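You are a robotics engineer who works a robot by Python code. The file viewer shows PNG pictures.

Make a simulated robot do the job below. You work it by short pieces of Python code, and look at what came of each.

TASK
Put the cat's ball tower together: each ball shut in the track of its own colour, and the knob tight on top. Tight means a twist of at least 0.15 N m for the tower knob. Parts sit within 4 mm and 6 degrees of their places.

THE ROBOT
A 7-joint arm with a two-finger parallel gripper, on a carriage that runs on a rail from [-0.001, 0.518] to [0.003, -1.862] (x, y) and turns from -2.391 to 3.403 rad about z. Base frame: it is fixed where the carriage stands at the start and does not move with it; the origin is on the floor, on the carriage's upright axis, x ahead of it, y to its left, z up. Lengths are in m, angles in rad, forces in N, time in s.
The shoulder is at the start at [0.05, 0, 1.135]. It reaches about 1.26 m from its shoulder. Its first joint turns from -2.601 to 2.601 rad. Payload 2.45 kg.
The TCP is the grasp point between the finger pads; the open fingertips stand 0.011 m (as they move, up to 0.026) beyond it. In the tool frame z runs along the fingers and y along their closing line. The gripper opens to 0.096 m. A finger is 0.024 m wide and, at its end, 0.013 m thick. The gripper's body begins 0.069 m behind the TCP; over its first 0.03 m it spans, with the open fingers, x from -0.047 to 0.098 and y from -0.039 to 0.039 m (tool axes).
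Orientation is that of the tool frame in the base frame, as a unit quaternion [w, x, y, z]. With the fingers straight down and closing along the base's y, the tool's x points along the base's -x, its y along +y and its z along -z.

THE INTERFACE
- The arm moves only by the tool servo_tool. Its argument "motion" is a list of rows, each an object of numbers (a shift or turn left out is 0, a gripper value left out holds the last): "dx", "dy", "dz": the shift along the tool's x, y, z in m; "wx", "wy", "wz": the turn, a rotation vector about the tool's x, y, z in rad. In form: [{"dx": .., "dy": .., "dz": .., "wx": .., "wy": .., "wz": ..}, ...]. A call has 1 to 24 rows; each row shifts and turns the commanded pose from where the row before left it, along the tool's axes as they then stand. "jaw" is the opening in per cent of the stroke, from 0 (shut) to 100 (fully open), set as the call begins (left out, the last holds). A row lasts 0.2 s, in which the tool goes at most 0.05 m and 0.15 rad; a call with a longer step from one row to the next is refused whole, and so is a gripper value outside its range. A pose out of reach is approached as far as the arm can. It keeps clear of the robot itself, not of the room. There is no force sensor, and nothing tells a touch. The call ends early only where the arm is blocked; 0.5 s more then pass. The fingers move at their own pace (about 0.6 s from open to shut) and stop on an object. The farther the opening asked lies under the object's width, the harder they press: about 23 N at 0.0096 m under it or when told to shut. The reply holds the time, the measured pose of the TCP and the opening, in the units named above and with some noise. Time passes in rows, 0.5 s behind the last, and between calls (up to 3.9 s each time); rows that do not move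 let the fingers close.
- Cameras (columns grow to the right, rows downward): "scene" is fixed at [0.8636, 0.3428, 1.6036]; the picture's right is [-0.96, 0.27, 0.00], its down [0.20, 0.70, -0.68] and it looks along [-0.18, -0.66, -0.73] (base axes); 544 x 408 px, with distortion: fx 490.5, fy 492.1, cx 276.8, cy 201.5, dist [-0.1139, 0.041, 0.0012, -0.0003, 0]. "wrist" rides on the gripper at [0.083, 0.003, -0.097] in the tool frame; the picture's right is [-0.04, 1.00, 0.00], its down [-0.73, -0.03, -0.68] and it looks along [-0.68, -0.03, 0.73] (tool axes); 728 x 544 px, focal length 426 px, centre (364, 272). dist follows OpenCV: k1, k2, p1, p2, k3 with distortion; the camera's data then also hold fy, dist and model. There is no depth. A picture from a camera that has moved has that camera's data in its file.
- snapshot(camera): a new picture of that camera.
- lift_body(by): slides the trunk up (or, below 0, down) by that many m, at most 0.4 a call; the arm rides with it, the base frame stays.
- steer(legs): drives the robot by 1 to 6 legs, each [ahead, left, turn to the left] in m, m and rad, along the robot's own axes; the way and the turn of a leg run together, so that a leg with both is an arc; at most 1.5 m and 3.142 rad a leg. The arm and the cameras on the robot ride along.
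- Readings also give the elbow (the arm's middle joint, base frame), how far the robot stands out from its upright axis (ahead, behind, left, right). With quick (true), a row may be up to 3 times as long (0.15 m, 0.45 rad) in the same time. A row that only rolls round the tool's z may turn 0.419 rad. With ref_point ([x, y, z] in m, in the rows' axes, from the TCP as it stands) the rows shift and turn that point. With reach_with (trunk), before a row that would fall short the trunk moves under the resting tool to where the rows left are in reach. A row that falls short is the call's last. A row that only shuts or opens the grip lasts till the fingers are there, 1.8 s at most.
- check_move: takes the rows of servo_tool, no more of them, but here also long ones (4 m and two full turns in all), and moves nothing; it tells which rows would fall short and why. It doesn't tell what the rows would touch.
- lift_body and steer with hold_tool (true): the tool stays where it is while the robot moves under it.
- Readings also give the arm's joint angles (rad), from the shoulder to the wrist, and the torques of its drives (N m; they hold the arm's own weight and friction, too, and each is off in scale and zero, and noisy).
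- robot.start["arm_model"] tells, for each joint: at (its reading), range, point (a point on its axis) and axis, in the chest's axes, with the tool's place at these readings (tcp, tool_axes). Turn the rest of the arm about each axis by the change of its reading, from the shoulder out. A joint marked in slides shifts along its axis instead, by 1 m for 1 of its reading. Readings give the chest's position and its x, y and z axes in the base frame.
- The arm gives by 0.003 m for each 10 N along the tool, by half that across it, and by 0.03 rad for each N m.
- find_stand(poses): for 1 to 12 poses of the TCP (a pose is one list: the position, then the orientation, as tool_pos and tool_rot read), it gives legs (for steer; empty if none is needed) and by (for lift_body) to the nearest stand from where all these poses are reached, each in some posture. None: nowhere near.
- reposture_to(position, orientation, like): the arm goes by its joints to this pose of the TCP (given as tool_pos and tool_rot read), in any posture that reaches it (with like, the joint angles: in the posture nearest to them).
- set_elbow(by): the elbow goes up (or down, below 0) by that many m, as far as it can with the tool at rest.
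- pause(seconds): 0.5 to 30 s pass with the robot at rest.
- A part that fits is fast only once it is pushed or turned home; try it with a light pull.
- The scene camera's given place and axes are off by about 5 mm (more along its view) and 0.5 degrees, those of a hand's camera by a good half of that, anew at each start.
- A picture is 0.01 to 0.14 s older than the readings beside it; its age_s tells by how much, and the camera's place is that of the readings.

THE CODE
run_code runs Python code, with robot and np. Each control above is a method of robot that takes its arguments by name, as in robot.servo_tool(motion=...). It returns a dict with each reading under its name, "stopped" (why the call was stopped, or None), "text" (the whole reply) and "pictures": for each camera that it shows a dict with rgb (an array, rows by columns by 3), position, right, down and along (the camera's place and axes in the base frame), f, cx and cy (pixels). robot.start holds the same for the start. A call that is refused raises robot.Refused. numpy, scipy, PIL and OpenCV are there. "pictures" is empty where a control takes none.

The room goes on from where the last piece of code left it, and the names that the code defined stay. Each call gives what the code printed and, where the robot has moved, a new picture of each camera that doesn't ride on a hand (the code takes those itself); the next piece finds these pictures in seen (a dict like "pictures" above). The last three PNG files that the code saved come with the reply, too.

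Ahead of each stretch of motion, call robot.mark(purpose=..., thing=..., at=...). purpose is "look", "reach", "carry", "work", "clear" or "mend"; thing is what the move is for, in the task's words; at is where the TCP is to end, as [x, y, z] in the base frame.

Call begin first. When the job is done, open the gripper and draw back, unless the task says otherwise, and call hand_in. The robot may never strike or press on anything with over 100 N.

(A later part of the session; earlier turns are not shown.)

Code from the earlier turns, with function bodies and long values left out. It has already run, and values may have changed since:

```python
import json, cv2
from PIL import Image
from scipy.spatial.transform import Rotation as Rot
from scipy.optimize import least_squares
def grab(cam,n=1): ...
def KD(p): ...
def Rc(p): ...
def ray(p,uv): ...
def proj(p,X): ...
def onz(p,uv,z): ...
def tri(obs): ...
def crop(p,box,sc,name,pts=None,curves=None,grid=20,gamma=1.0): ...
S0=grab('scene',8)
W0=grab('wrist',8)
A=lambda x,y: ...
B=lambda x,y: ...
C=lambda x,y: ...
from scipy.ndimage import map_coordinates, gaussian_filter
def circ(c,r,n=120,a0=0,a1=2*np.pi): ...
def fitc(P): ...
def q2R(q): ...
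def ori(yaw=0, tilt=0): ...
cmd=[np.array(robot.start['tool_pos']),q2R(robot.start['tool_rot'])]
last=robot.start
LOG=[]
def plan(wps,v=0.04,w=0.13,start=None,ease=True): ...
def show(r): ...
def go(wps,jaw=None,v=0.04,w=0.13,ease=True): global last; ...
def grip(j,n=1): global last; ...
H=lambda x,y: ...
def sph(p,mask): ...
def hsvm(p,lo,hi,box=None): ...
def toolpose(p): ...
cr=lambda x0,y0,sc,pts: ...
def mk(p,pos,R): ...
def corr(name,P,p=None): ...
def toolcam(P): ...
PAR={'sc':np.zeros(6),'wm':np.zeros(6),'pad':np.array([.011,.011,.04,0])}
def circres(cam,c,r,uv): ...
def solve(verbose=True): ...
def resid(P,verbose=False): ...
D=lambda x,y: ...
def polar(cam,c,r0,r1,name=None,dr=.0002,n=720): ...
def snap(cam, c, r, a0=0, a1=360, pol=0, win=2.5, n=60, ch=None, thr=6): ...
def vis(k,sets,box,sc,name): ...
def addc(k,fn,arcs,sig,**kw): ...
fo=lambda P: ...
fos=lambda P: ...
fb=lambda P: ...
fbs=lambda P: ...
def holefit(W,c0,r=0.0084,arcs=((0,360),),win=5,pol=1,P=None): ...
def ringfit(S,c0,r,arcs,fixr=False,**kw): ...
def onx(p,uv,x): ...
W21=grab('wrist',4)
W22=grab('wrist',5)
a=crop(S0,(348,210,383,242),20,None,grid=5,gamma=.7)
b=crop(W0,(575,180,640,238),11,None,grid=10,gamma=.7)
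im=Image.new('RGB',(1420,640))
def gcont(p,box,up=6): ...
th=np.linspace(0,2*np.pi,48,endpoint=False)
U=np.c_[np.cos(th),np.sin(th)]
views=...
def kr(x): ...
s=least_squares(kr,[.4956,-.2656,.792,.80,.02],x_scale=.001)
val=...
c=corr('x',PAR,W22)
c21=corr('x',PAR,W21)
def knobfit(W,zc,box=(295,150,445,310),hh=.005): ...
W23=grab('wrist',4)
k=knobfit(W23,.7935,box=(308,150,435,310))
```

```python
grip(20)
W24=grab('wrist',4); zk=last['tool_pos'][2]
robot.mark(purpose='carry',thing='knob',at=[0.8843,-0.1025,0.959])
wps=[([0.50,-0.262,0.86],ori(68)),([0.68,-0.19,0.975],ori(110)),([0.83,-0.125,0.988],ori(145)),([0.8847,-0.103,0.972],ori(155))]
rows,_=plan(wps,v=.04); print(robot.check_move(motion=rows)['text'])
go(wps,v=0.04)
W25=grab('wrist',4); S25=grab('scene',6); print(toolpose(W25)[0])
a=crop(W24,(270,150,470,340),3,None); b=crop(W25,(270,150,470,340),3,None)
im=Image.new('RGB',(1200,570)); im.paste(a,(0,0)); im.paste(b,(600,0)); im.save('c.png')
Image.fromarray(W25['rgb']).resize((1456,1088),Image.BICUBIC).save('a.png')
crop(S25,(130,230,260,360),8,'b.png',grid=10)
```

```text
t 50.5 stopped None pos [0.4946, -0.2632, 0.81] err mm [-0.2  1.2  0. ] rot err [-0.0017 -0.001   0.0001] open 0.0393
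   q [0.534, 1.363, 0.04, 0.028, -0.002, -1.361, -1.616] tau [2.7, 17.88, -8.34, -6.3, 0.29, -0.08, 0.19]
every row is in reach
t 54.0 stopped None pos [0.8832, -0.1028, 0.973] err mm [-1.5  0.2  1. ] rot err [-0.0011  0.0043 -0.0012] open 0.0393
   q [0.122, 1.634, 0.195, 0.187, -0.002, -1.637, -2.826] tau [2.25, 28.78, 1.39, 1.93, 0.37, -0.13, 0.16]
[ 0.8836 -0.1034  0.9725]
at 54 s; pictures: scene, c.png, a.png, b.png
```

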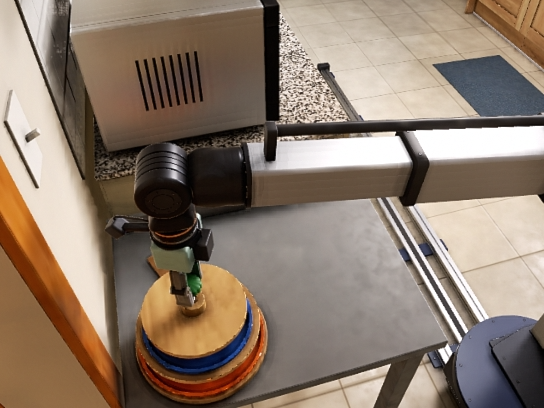

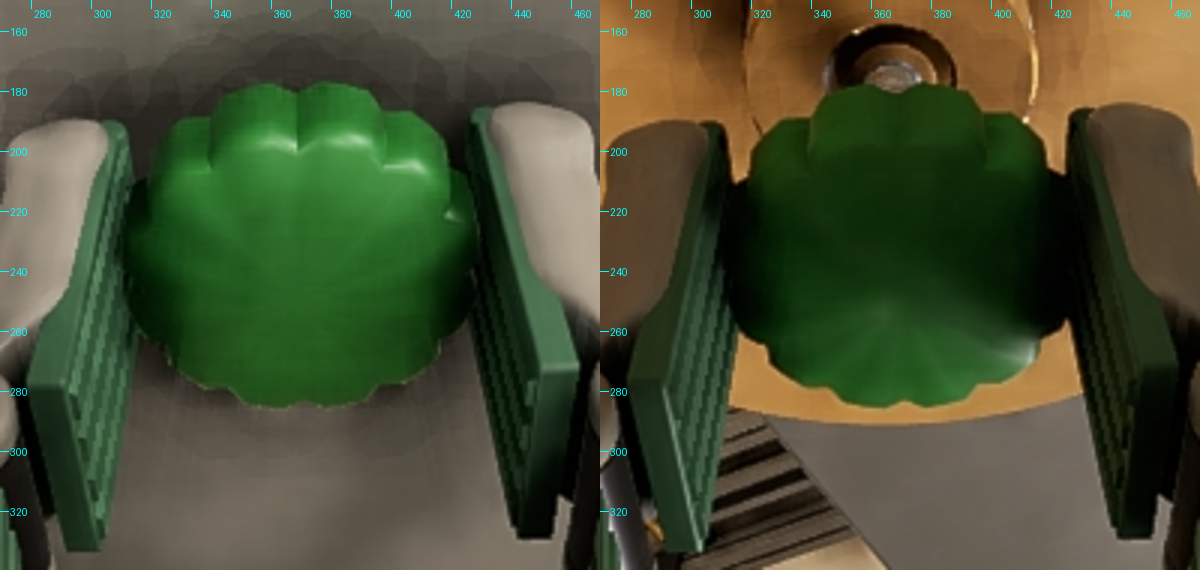

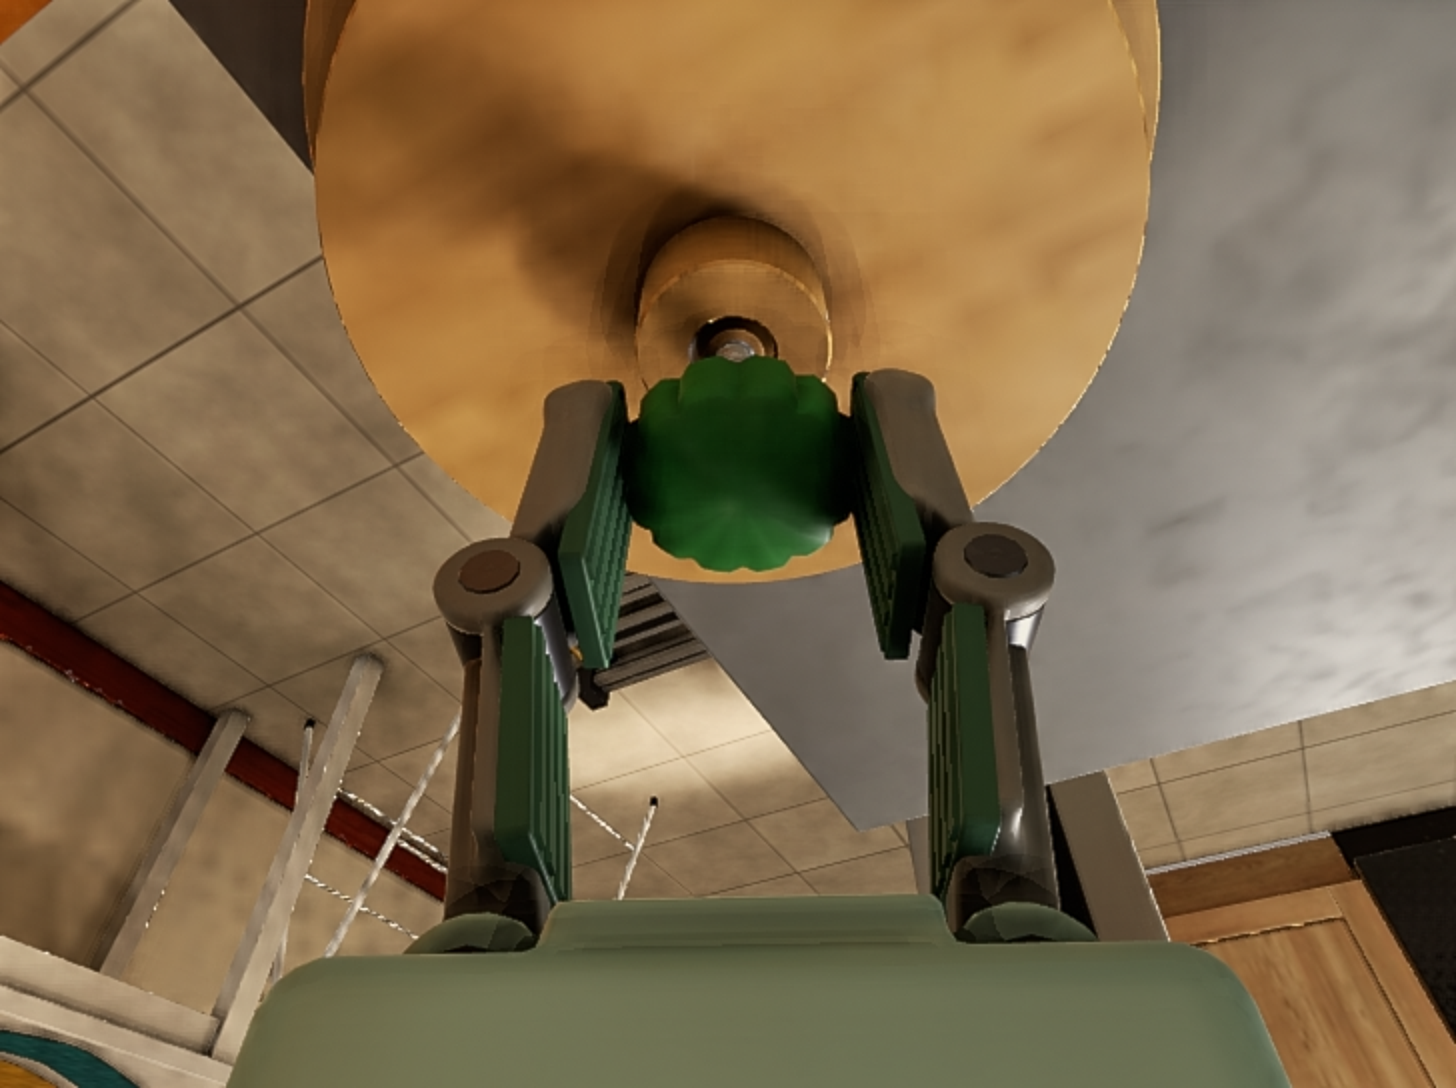

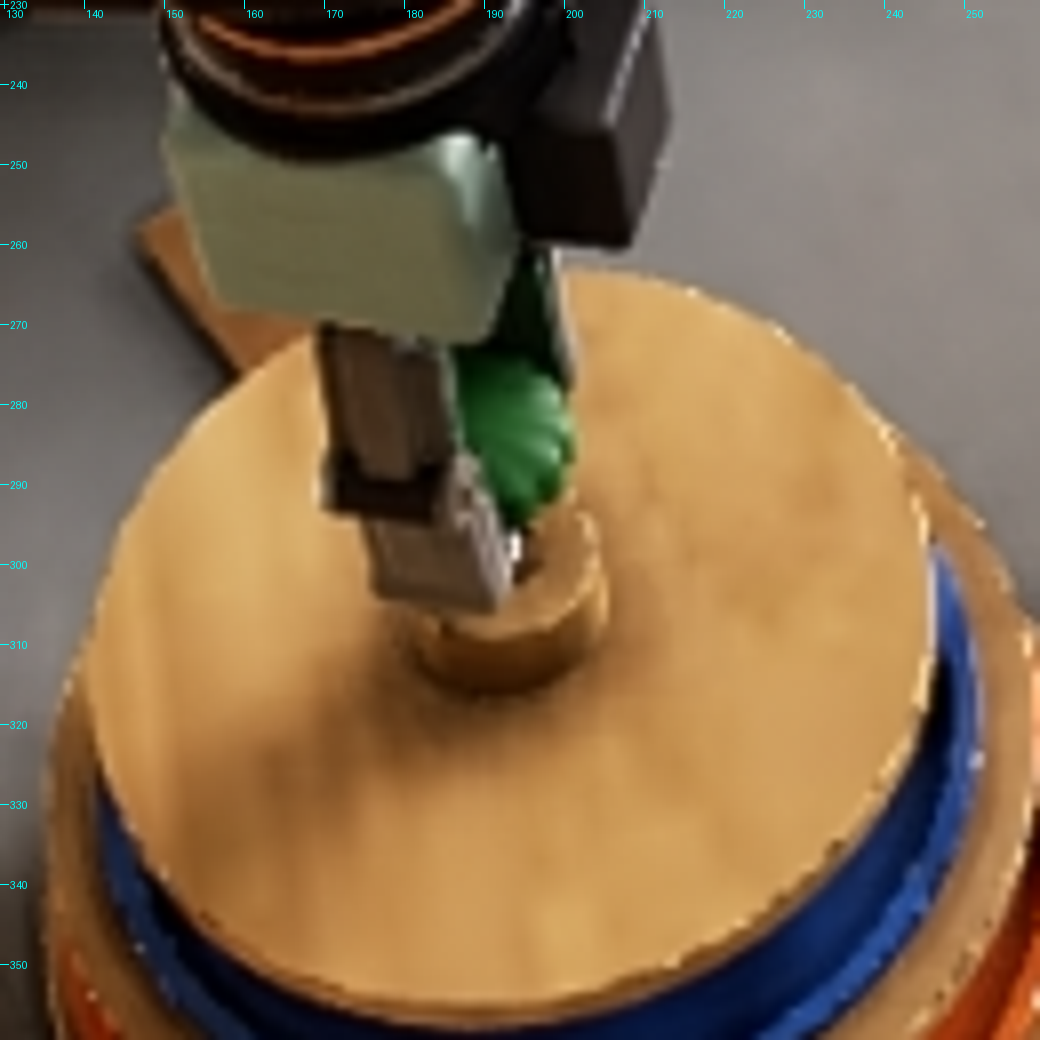

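```python
print(holefit(W25,[.8843,-.1025,.9187],r=.0086,arcs=((-25-85,-25+85),),win=4))
print(holefit(W25,[.8843,-.1025,.8975],r=.0878,arcs=((-115,-65),(15,65),(140,170)),win=3,pol=0))
print(holefit(W21,[.8843,-.1025,.8975],r=.0878,arcs=((-115,-80),(80,115),(-15,15)),win=3,pol=0))
print(holefit(W25,[.8843,-.1025,.9187],r=.0197,arcs=((-115,65),),win=3,pol=0))
print(holefit(W21,[.8843,-.1025,.9187],r=.0197,arcs=((90,270),),win=3,pol=0))
```

```text
(array([ 0.8836, -0.1028,  0.9187]), np.float64(0.008646950499209709), array([-0.    , -0.0007,  0.0538]), np.float64(0.6059406669831782), 34)
(array([ 0.8843, -0.103 ,  0.8975]), np.float64(0.08687490188790774), array([ 0.0007, -0.0009,  0.075 ]), np.float64(0.7932013018362767), 22)
Traceback (most recent call last):
  File "code39", line 4, in <module>
    print(holefit(W21,[.8843,-.1025,.8975],r=.0878,arcs=((-115,-80),(80,115),(-15,15)),win=3,pol=0))
          ~~~~~~~^^^^^^^^^^^^^^^^^^^^^^^^^^^^^^^^^^^^^^^^^^^^^^^^^^^^^^^^^^^^^^^^^^^^^^^^^^^^^^^^^^
  File "code19", line 11, in holefit
    uv=np.vstack([snap(cam,c,r,a,b,pol=pol,win=win if i==0 else 3,n=int((b-a)/5)) for a,b in arcs])
ValueError: all the input array dimensions except for the concatenation axis must match exactly, but along dimension 1, the array at index 0 has size 0 and the array at index 1 has size 2
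at 54 s; pictures: none, as the robot has not moved
```

```python
KX,KY=0.8852,-0.1027
go([([KX,KY,0.964],ori(155)),([KX,KY,0.955],ori(155))],v=0.005)
W26=grab('wrist',4); S26=grab('scene',4); print(toolpose(W26)[0])
a=crop(W25,(270,110,470,340),3,None,gamma=.7); b=crop(W26,(270,110,470,340),3,None,gamma=.7)
im=Image.new('RGB',(1200,690)); im.paste(a,(0,0)); im.paste(b,(600,0)); im.save('c.png')
```

```text
t 55.5 stopped None pos [0.8835, -0.1028, 0.9542] err mm [-1.7 -0.1 -0.8] rot err [ 0.0004  0.002  -0.0012] open 0.0393
   q [0.122, 1.613, 0.195, 0.187, 0.0, -1.616, -2.824] tau [2.05, 29.71, 3.22, 2.63, 0.09, 0.01, 0.28]
[ 0.8843 -0.1022  0.9549]
at 55 s; pictures: scene, c.png
```

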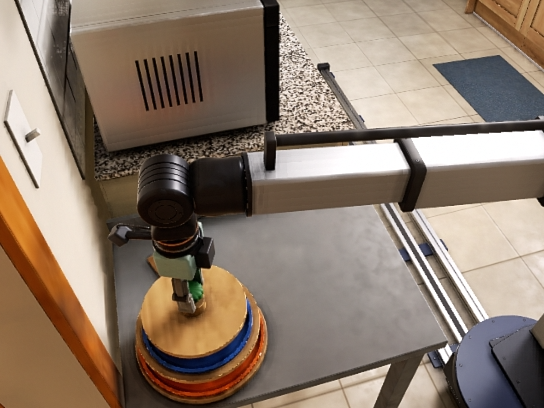

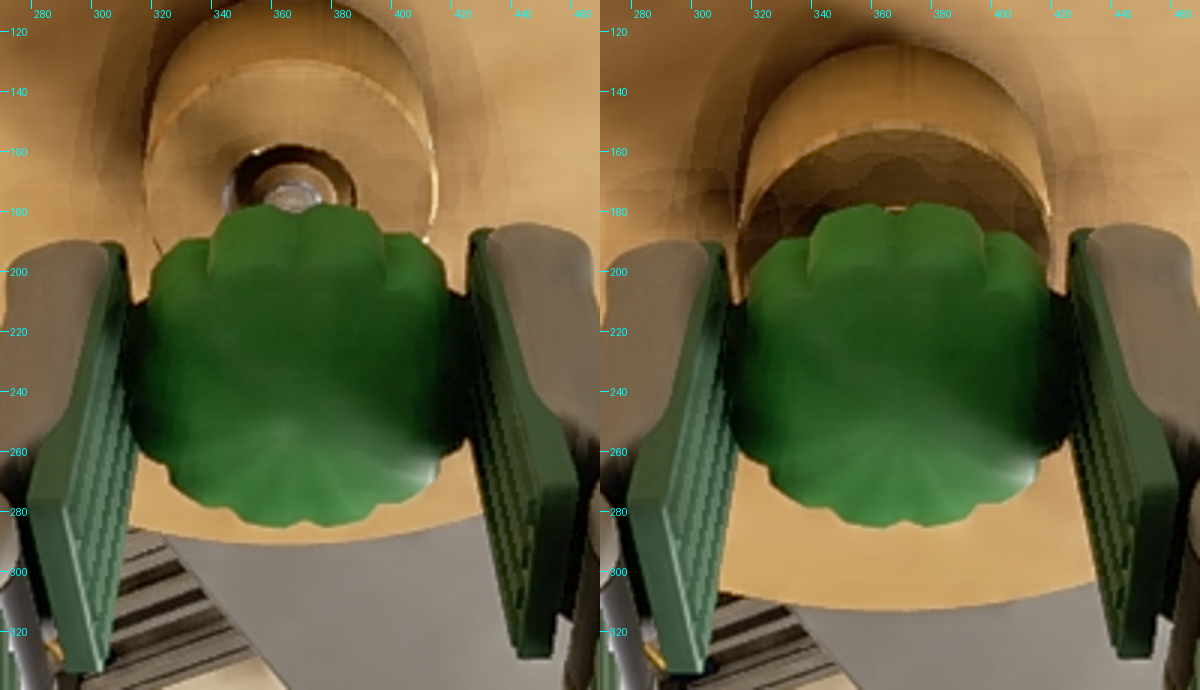

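```python
robot.mark(purpose='work',thing='knob',at=[0.8843,-0.1025,0.950])
go([([KX,KY,0.9515],ori(155))],v=0.004)
W27=grab('wrist',4); print(toolpose(W27)[0])
a=crop(W26,(270,110,470,340),3,None,gamma=.7); b=crop(W27,(270,110,470,340),3,None,gamma=.7)
im=Image.new('RGB',(1200,690)); im.paste(a,(0,0)); im.paste(b,(600,0)); im.save('c.png')
def lidz(W):
    # height of the lid's hub top below the TCP, from the lid's far edge and hub edge, with the axis through the TCP
    tc=toolcam(PAR); tc['rgb']=W['rgb']; g=gaussian_filter(W['rgb'].astype(float)@[1,0,-1],.7)
    col=g[:,364:378].mean(1); d=np.gradient(col); i=285+np.argmin(d[285:345]); a,b,c=d[i-1:i+2]; v=i+.5*(a-c)/(a-2*b+c)
    r=ray(tc,(371,v)); return v,(tc['position']+r*(-0.0872-tc['position'][0])/r[0])[2]
print([lidz(W) for W in (W25,W26,W27)])
```

```text
t 56.2 stopped None pos [0.8835, -0.1028, 0.9542] err mm [-1.7 -0.1  2.7] rot err [-0.0011  0.0043 -0.0012] open 0.0393
   q [0.122, 1.613, 0.195, 0.187, 0.0, -1.618, -2.824] tau [2.43, 25.16, 4.08, 3.28, 0.19, 0.55, 0.24]
[ 0.8844 -0.1021  0.9548]
[(np.float64(290.9258601083282), np.float64(0.07641598723164884)), (np.float64(313.0228593518131), np.float64(0.05922910402944746)), (np.float64(312.99107599472376), np.float64(0.0592525562083817))]
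at 56 s; pictures: scene, c.png
```

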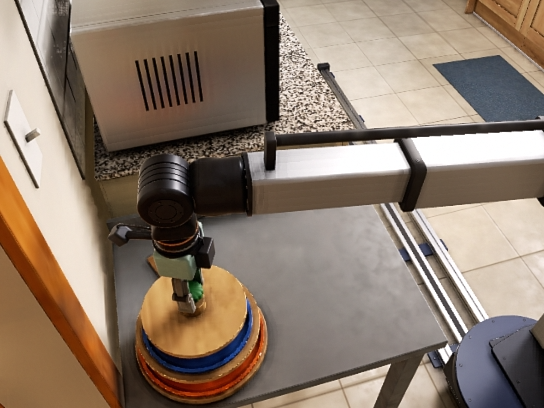

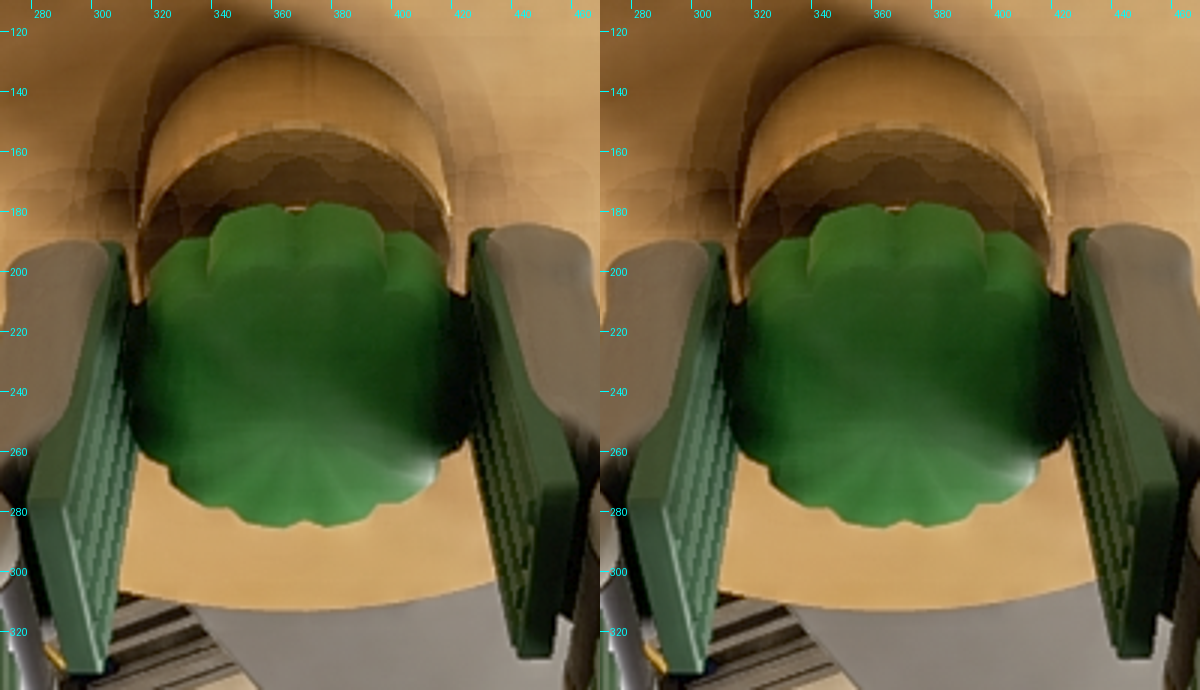

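```python
def yawnow(): 
    x=cmd[1].apply([1,0,0]); return np.degrees(np.arctan2(-x[1],-x[0]))
def roll(deg,step=0.3,jaw=None,dz=0):
    global last
    a=np.radians(deg); n=max(1,int(np.ceil(abs(a)/step-1e-6)))
    rows=([{'dz':dz}] if dz else [])+[{'wz':float(a/n)}]*n
    kw={} if jaw is None else {'jaw':jaw}
    r=robot.servo_tool(motion=rows,**kw); last=r; LOG.append(r)
    cmd[0]=cmd[0]+cmd[1].apply([0,0,dz]); cmd[1]=cmd[1]*Rot.from_rotvec([0,0,a]); show(r)
    if r['stopped']: print(r['text']); raise RuntimeError('stopped')
    return r
def look(ref,name='c.png'):
    W=grab('wrist',3); print('cam tcp',toolpose(W)[0],'lid',np.round(lidz(W),4))
    a=crop(ref,(270,110,470,340),3,None,gamma=.7); b=crop(W,(270,110,470,340),3,None,gamma=.7)
    im=Image.new('RGB',(1200,690)); im.paste(a,(0,0)); im.paste(b,(600,0)); im.save(name); return W
roll(155,step=.28)
W28=look(W27); S28=grab('scene',4)
```

```text
t 58.8 stopped None pos [0.8848, -0.1013, 0.9535] err mm [-0.4  1.4  2. ] rot err [ 0.002 -0.004  0.004] open 0.0393
   q [0.122, 1.613, 0.195, 0.187, 0.0, -1.609, -0.126] tau [2.48, 23.94, 1.46, 0.76, 0.32, -0.12, 0.29]
cam tcp [ 0.8856 -0.1016  0.9541] lid [314.314    0.0583]
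at 59 s; pictures: scene, c.png
```

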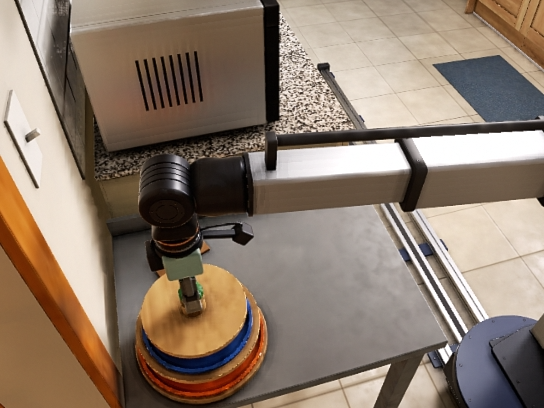

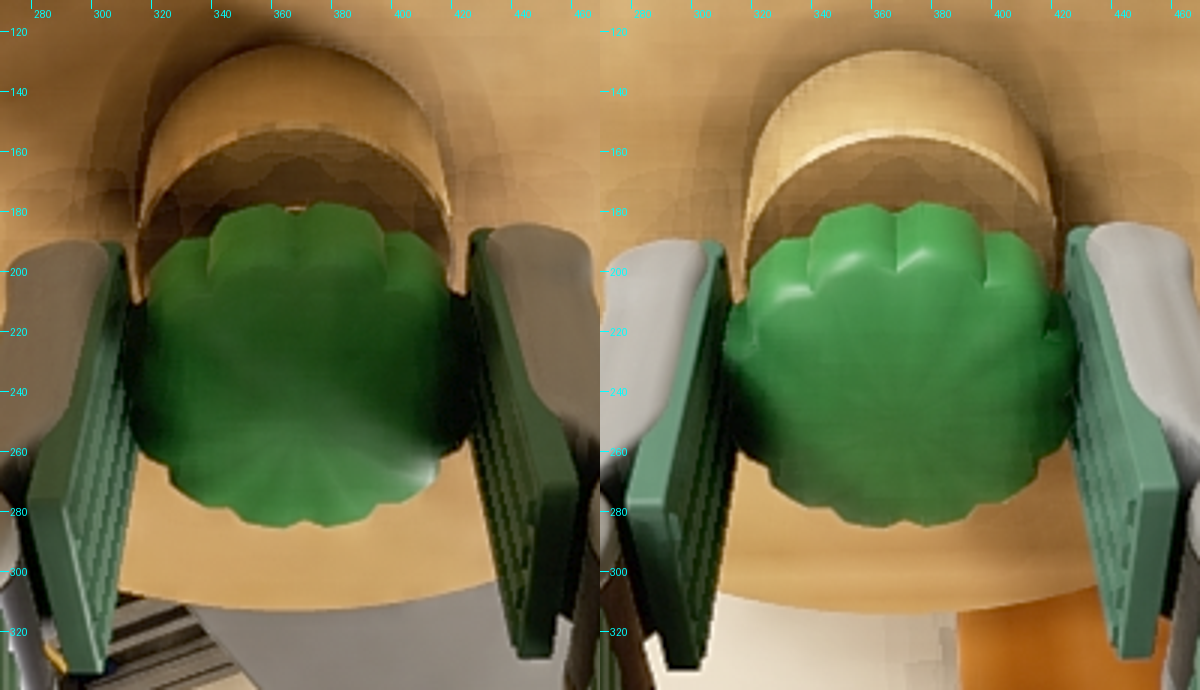

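```python
roll(175,step=.28)
W29=look(W28); S29=grab('scene',4)
crop(S29,(130,230,260,360),8,'b.png',grid=10)
```

```text
t 61.6 stopped None pos [0.8839, -0.1023, 0.9533] err mm [-1.3  0.4  1.8] rot err [-0.0022  0.0039  0.0048] open 0.0393
   q [0.12, 1.611, 0.195, 0.187, -0.002, -1.614, 2.927] tau [1.4, 27.12, 4.33, 4.5, 0.62, 0.56, 0.29]
cam tcp [ 0.8845 -0.1027  0.9542] lid [314.484    0.0582]
at 62 s; pictures: scene, c.png, b.png
```

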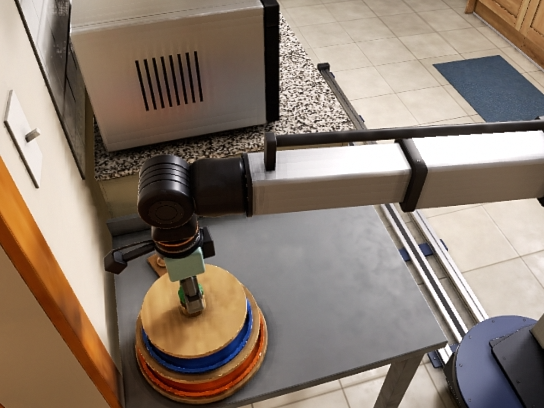

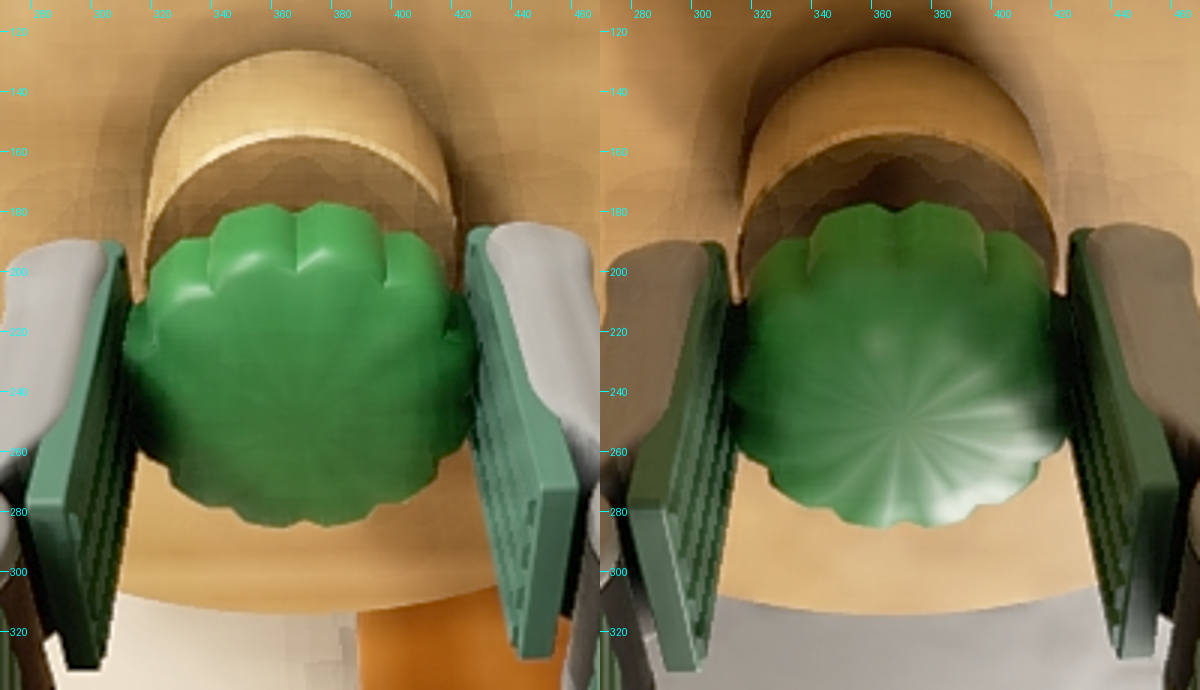

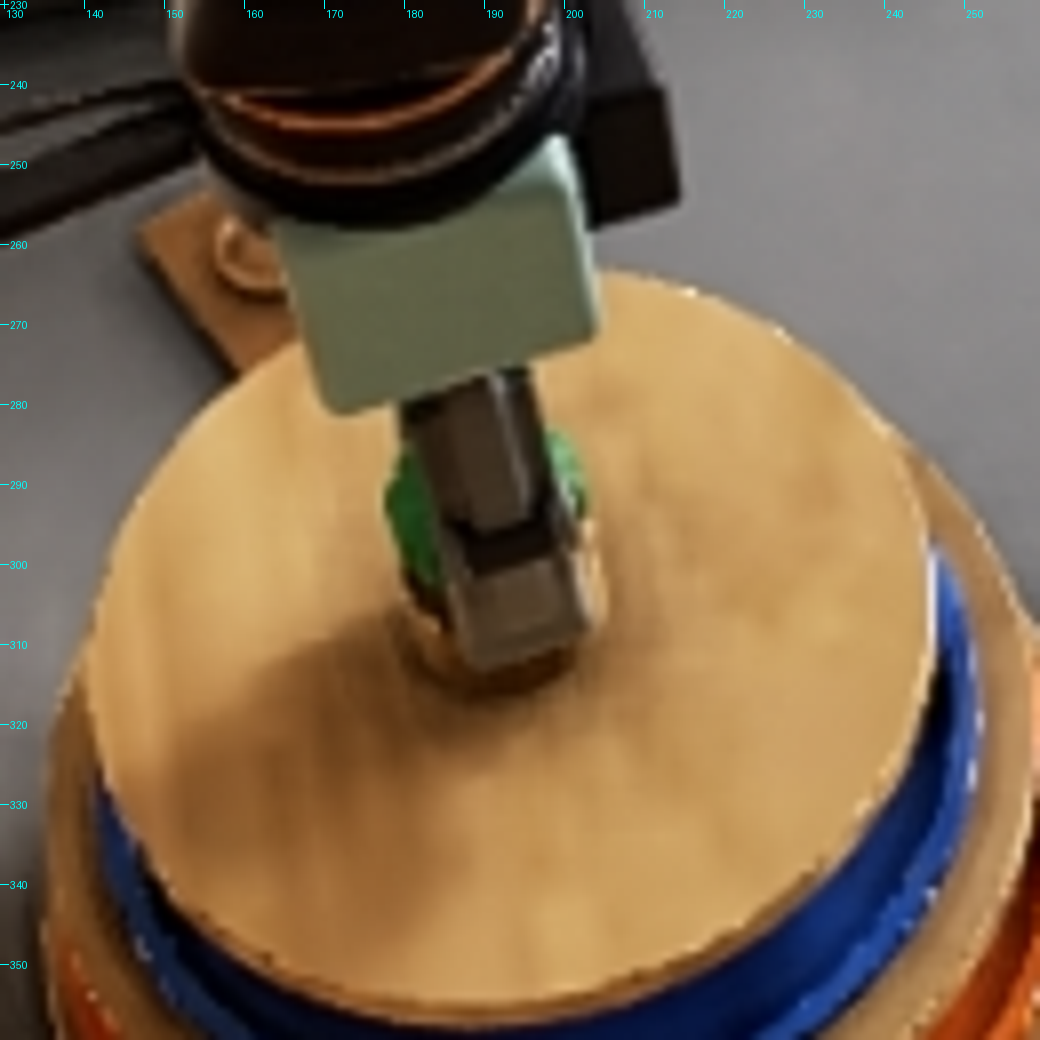

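```python
def rewind(deg=330,jaw=36):
    grip(56); roll(-deg,step=.415); grip(jaw)
robot.mark(purpose='work',thing='knob',at=[0.8843,-0.1025,0.951])
rewind()
W30=look(W29,'a.png')
roll(330,step=.33)
W31=look(W30)
```

```text
t 62.4 stopped None pos [0.8853, -0.1013, 0.9516] err mm [0.1 1.4 0.1] rot err [-0.0022  0.0039  0.0048] open 0.0541
   q [0.12, 1.609, 0.195, 0.188, -0.002, -1.613, 2.929] tau [2.24, 29.12, 0.62, 0.37, 0.29, -0.14, 0.17]
t 65.8 stopped None pos [0.8857, -0.1023, 0.9517] err mm [0.5 0.4 0.2] rot err [-0.002   0.0004  0.0031] open 0.0541
   q [0.122, 1.609, 0.194, 0.188, 0.0, -1.613, -2.831] tau [2.45, 28.52, 2.02, 1.45, 0.34, -0.2, 0.14]
t 66.6 stopped None pos [0.8856, -0.1026, 0.9518] err mm [0.4 0.1 0.3] rot err [-0.     -0.      0.0031] open 0.0397
   q [0.122, 1.609, 0.194, 0.188, 0.0, -1.613, -2.831] tau [1.85, 29.09, 1.39, 1.1, 0.4, -0.11, 0.19]
cam tcp [ 0.8851 -0.1031  0.9514] lid [318.4079   0.0553]
t 71.3 stopped None pos [0.8844, -0.1028, 0.9508] err mm [-0.8 -0.1 -0.7] rot err [-0.0019 -0.0021  0.0028] open 0.0397
   q [0.122, 1.609, 0.192, 0.188, 0.0, -1.607, 2.932] tau [2.77, 33.07, 2.09, 2.54, 0.36, -0.08, 0.24]
cam tcp [ 0.884  -0.1038  0.9507] lid [320.3723   0.0539]
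at 71 s; pictures: scene, a.png, c.png
```

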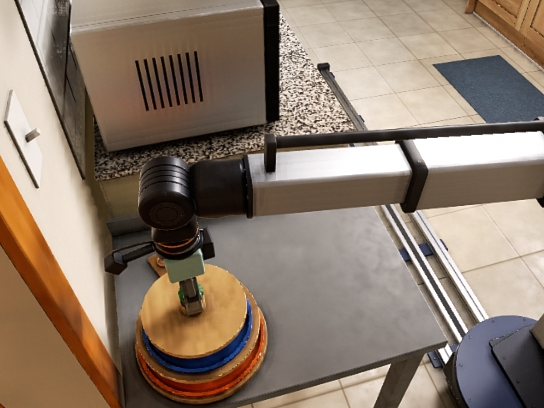

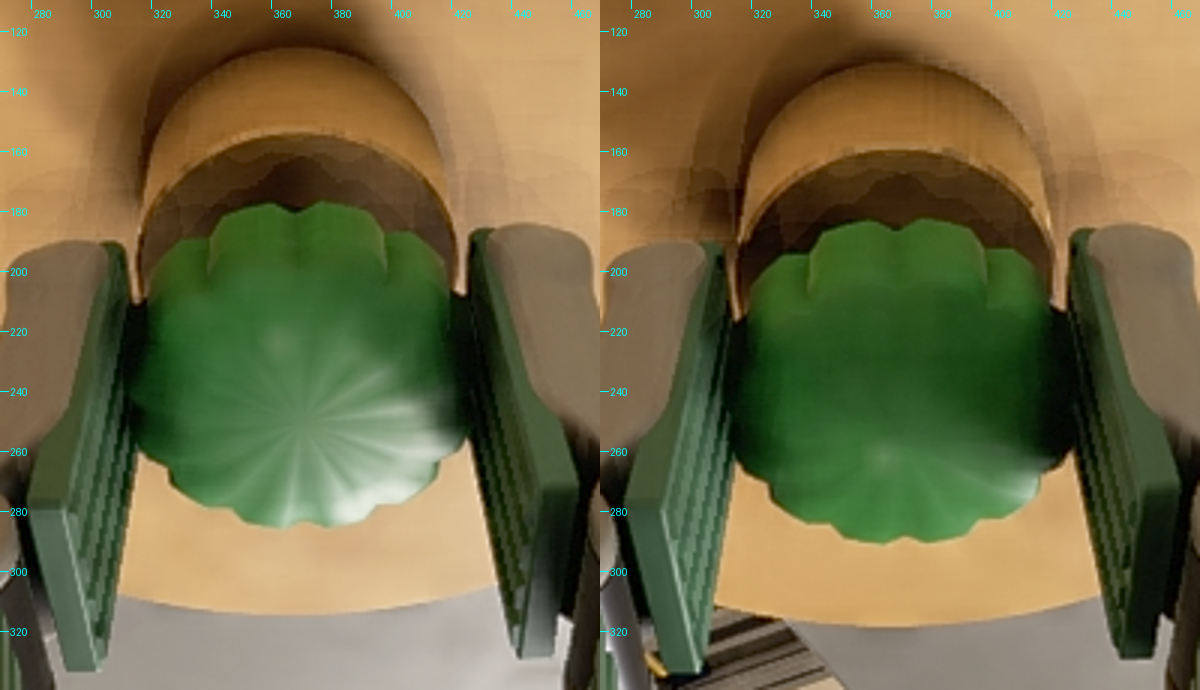

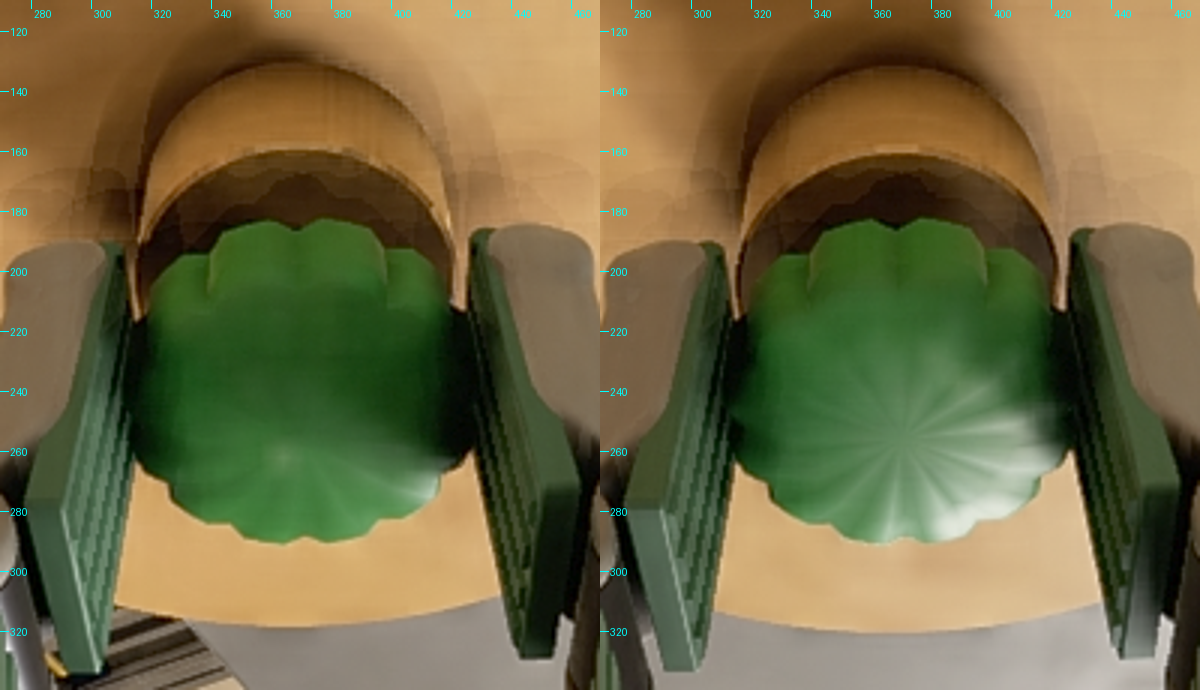

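```python
rewind()
W32=look(W31,'a.png')
roll(330,step=.33)
W33=look(W32)
```

```text
t 72.8 stopped None pos [0.8836, -0.1013, 0.9523] err mm [-1.6  1.4  0.8] rot err [-0.0019 -0.0021  0.0028] open 0.0537
   q [0.122, 1.611, 0.194, 0.188, 0.0, -1.609, 2.932] tau [2.33, 28.17, 1.11, 0.81, 0.27, -0.05, 0.18]
t 76.2 stopped None pos [0.8835, -0.1013, 0.9521] err mm [-1.7  1.4  0.6] rot err [-0.    -0.     0.007] open 0.0537
   q [0.122, 1.609, 0.192, 0.19, 0.0, -1.613, -2.829] tau [1.99, 28.35, 1.46, 1.67, 0.19, -0.22, 0.17]
t 77.0 stopped None pos [0.8835, -0.1015, 0.9522] err mm [-1.7  1.2  0.7] rot err [-0.0015  0.0024  0.007 ] open 0.0393
   q [0.122, 1.609, 0.192, 0.19, 0.0, -1.613, -2.831] tau [1.91, 28.7, 1.21, 1.0, 0.37, -0.15, 0.23]
cam tcp [ 0.885  -0.1041  0.9528] lid [318.3712   0.0553]
t 81.6 stopped None pos [0.8863, -0.1027, 0.9511] err mm [ 1.1  0.  -0.4] rot err [0.     0.     0.0008] open 0.0393
   q [0.122, 1.609, 0.192, 0.19, -0.002, -1.609, 2.93] tau [2.01, 31.53, 1.95, 1.3, 0.29, -0.04, 0.19]
cam tcp [ 0.8843 -0.1029  0.9502] lid [319.9304   0.0542]
at 82 s; pictures: scene, a.png, c.png
```

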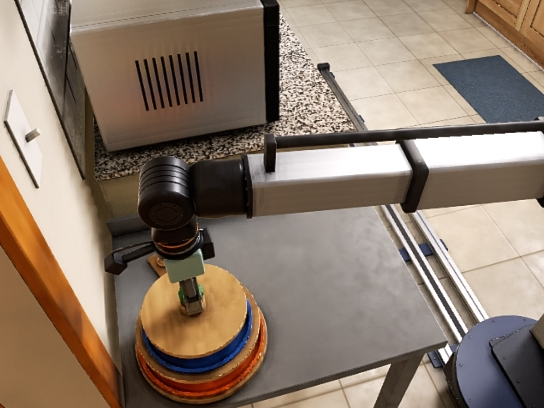

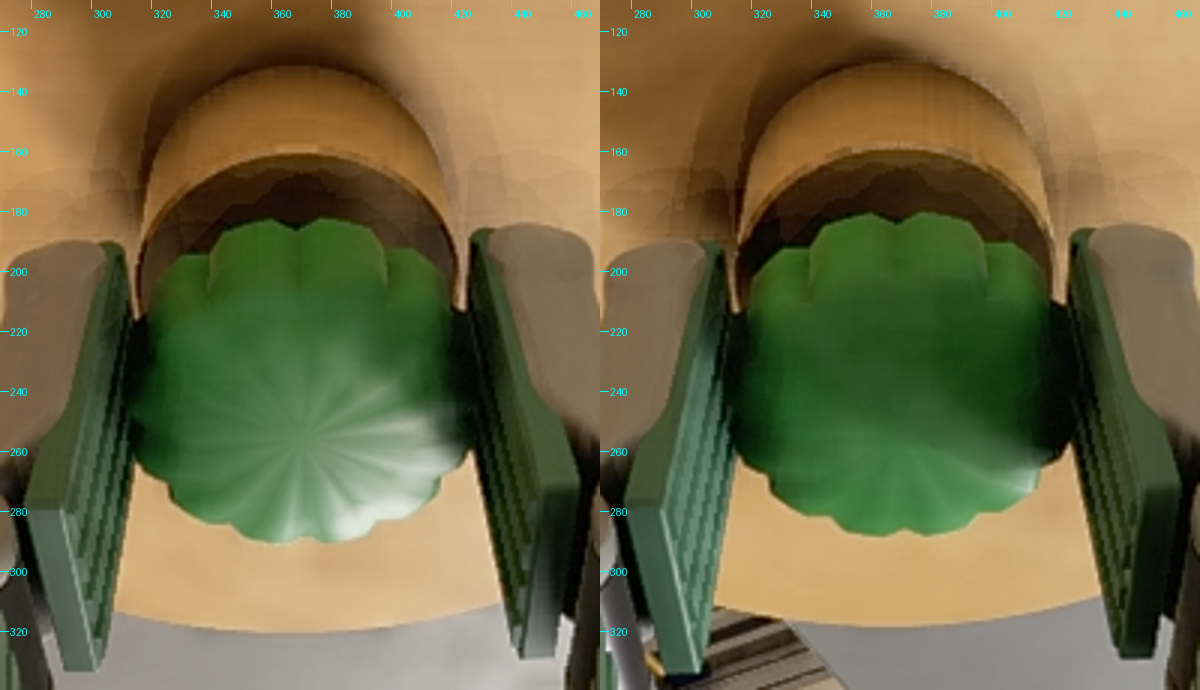

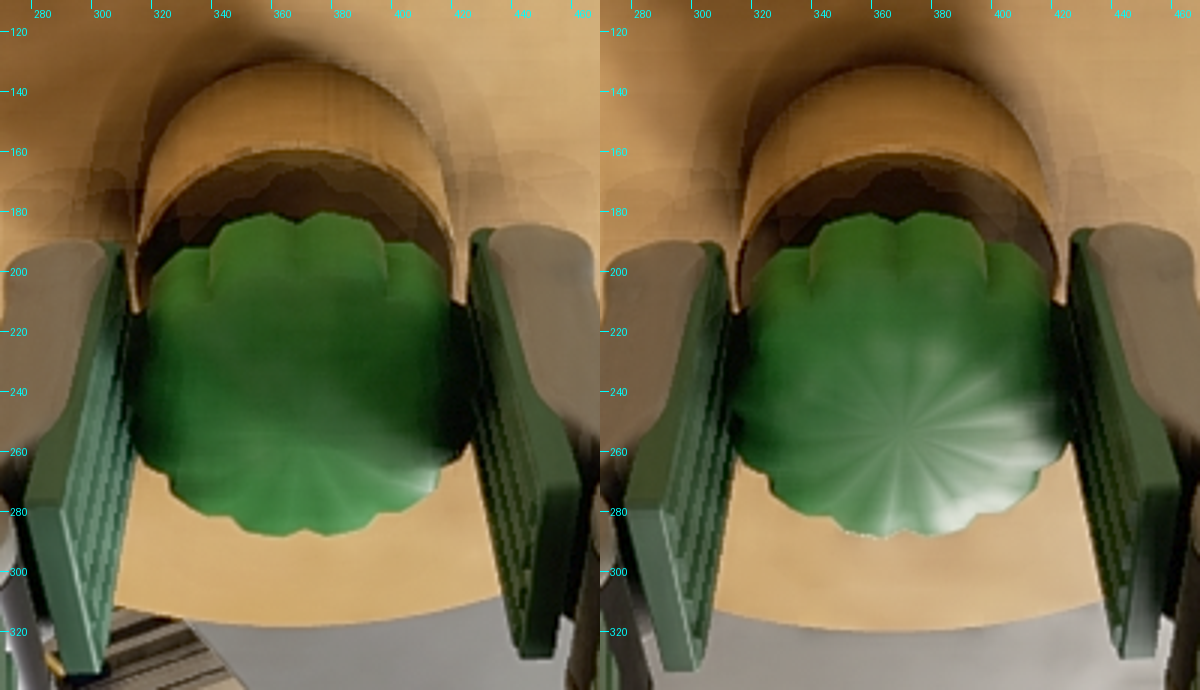

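```python
rewind()
W34=look(W33,'a.png')
for i in range(3):
    r=roll(110,step=.28)
    W35=look(W34)
    if r['joint torques'][6]>0.36: break
```

```text
t 82.9 stopped None pos [0.884, -0.1023, 0.952] err mm [-1.2  0.4  0.5] rot err [0.     0.     0.0008] open 0.0536
   q [0.122, 1.611, 0.192, 0.19, -0.002, -1.611, 2.93] tau [2.27, 28.4, 1.13, 0.63, 0.3, -0.07, 0.16]
t 86.3 stopped None pos [0.8856, -0.101, 0.9516] err mm [0.4 1.7 0.1] rot err [ 0.002  -0.0004 -0.0012] open 0.0536
   q [0.122, 1.609, 0.192, 0.19, 0.002, -1.611, -2.829] tau [2.22, 28.17, 1.15, 1.49, 0.36, -0.13, 0.2]
t 87.1 stopped None pos [0.8855, -0.1012, 0.9517] err mm [0.3 1.5 0.2] rot err [ 0.0004  0.002  -0.0012] open 0.0395
   q [0.122, 1.609, 0.192, 0.19, 0.002, -1.611, -2.829] tau [1.57, 29.06, 2.33, 1.62, 0.31, -0.15, 0.13]
cam tcp [ 0.8859 -0.1032  0.9524] lid [318.4688   0.0553]
t 89.1 stopped None pos [0.8846, -0.1014, 0.9513] err mm [-0.6  1.3 -0.2] rot err [0.     0.     0.0005] open 0.0395
   q [0.122, 1.609, 0.192, 0.19, 0.0, -1.609, -0.908] tau [-0.22, 30.32, 5.06, 4.79, 0.76, 0.52, 0.24]
cam tcp [ 0.8841 -0.1027  0.9516] lid [337.0787   0.0424]
t 91.1 stopped None pos [0.8838, -0.1024, 0.9507] err mm [-1.4  0.3 -0.8] rot err [ 0.0049  0.004  -0.0016] open 0.0395
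   q [0.122, 1.609, 0.192, 0.19, 0.003, -1.613, 1.012] tau [1.7, 31.62, 4.87, 4.36, 0.38, 0.31, 0.21]
cam tcp [ 0.8848 -0.1007  0.9523] lid [320.7893   0.0536]
t 93.6 stopped None pos [0.8843, -0.1026, 0.9503] err mm [-0.9  0.1 -1.2] rot err [0.002  0.0001 0.0048] open 0.0395
   q [0.122, 1.609, 0.192, 0.19, 0.002, -1.609, 2.927] tau [1.76, 32.44, 2.13, 1.69, 0.26, 0.02, 0.17]
cam tcp [ 0.8842 -0.1028  0.9514] lid [320.0159   0.0542]
at 94 s; pictures: scene, a.png, c.png
```

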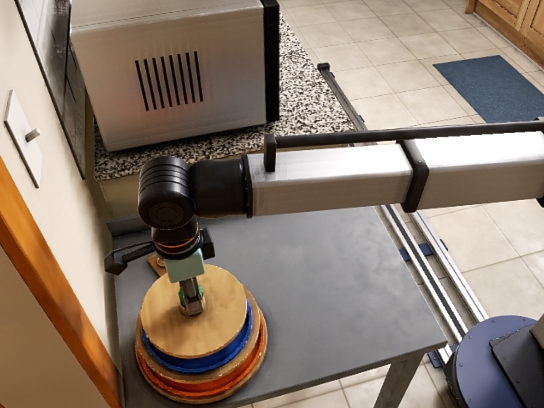

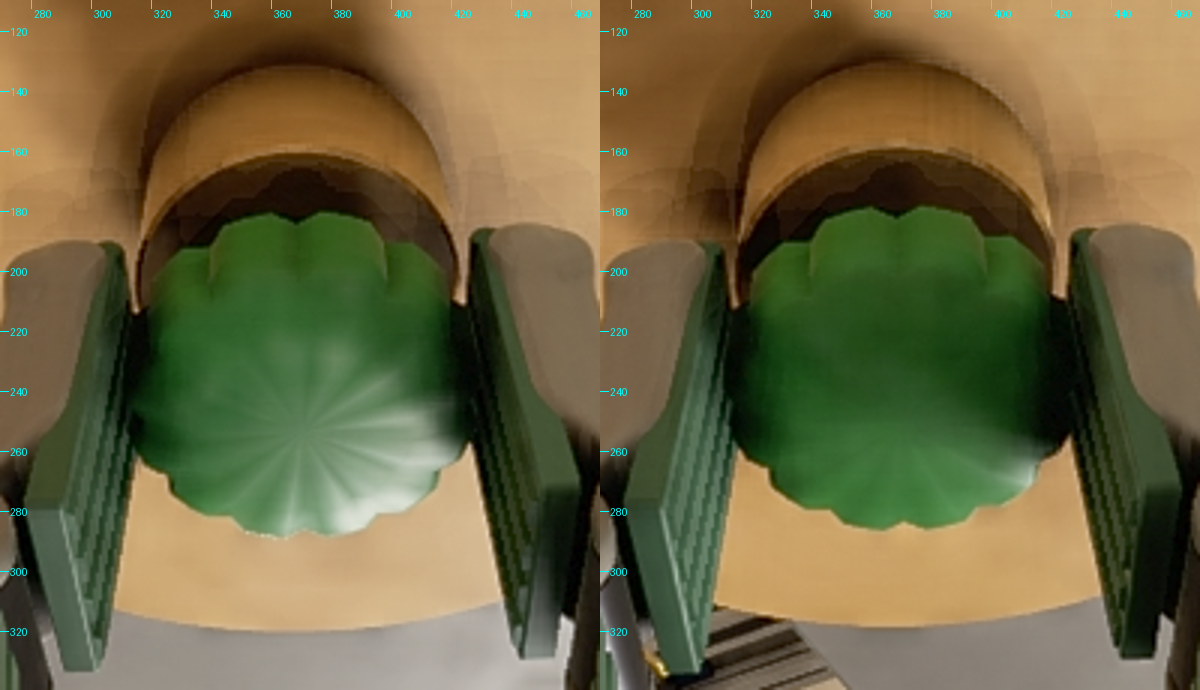

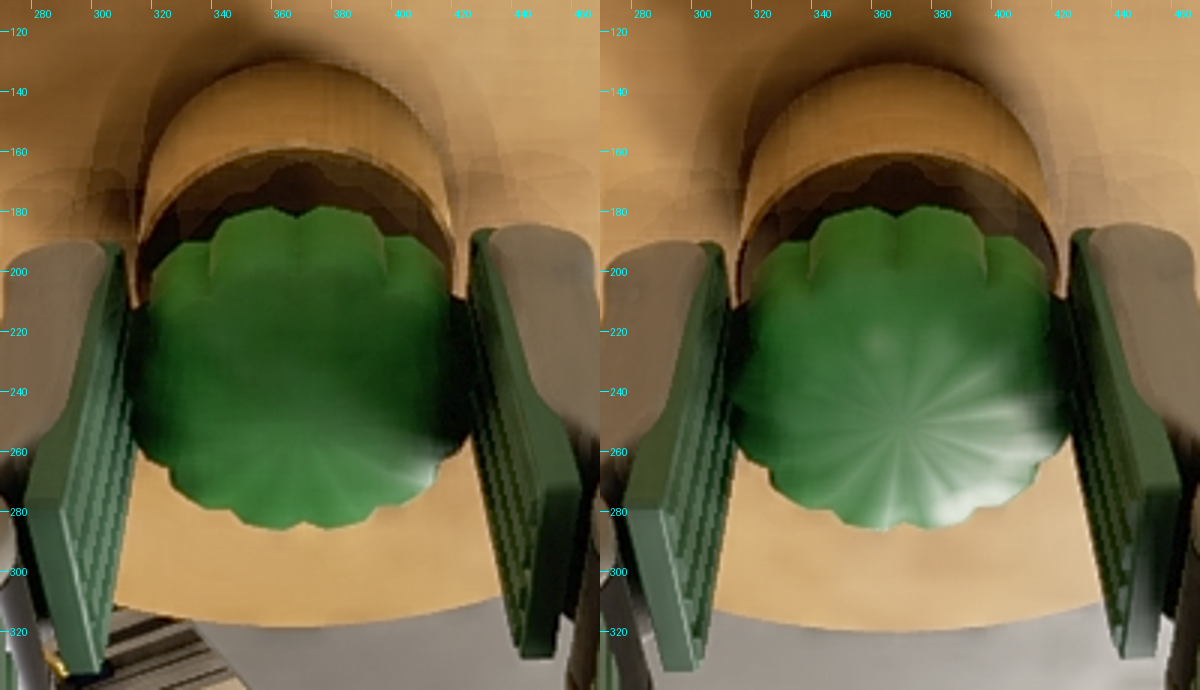

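```python
rewind()
W36=look(W35,'a.png')
for i in range(5):
    r=roll(66,step=.24)
    if r['joint torques'][6]>0.34: break
W37=look(W36); S37=grab('scene',4); crop(S37,(110,220,290,408),6,'b.png')
```

```text
t 95.1 stopped None pos [0.8856, -0.1024, 0.951] err mm [ 0.4  0.3 -0.5] rot err [0.002  0.0001 0.0048] open 0.0536
   q [0.122, 1.609, 0.192, 0.19, 0.002, -1.609, 2.927] tau [1.97, 27.99, 1.38, 1.38, 0.34, -0.08, 0.17]
t 98.4 stopped None pos [0.8856, -0.1025, 0.9511] err mm [ 0.4  0.2 -0.4] rot err [0.0028 0.0035 0.0051] open 0.0536
   q [0.122, 1.609, 0.192, 0.19, 0.003, -1.613, -2.833] tau [2.56, 28.36, 1.03, 1.36, 0.4, -0.12, 0.17]
t 99.2 stopped None pos [0.8855, -0.1027, 0.951] err mm [ 0.3  0.  -0.5] rot err [0.0067 0.0026 0.007 ] open 0.0398
   q [0.124, 1.609, 0.192, 0.19, 0.005, -1.613, -2.834] tau [2.52, 29.53, 1.02, 1.42, 0.32, -0.27, 0.24]
cam tcp [ 0.8851 -0.1038  0.951 ] lid [318.4268   0.0553]
t 100.8 stopped None pos [0.8844, -0.1025, 0.9513] err mm [-0.8  0.2 -0.2] rot err [-0.     -0.0028  0.0005] open 0.0398
   q [0.122, 1.609, 0.19, 0.19, 0.0, -1.606, -1.677] tau [-0.14, 29.8, 1.82, 2.32, 0.84, 0.02, 0.22]
t 102.3 stopped None pos [0.8848, -0.1023, 0.951] err mm [-0.4  0.4 -0.5] rot err [-0.0039 -0.0008  0.0094] open 0.0398
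   q [0.12, 1.609, 0.192, 0.19, -0.003, -1.607, -0.531] tau [2.49, 28.93, 3.93, 3.3, 0.39, 0.26, 0.38]
cam tcp [ 0.8842 -0.1016  0.9517] lid [319.4985   0.0545]
at 102 s; pictures: scene, a.png, c.png, b.png
```

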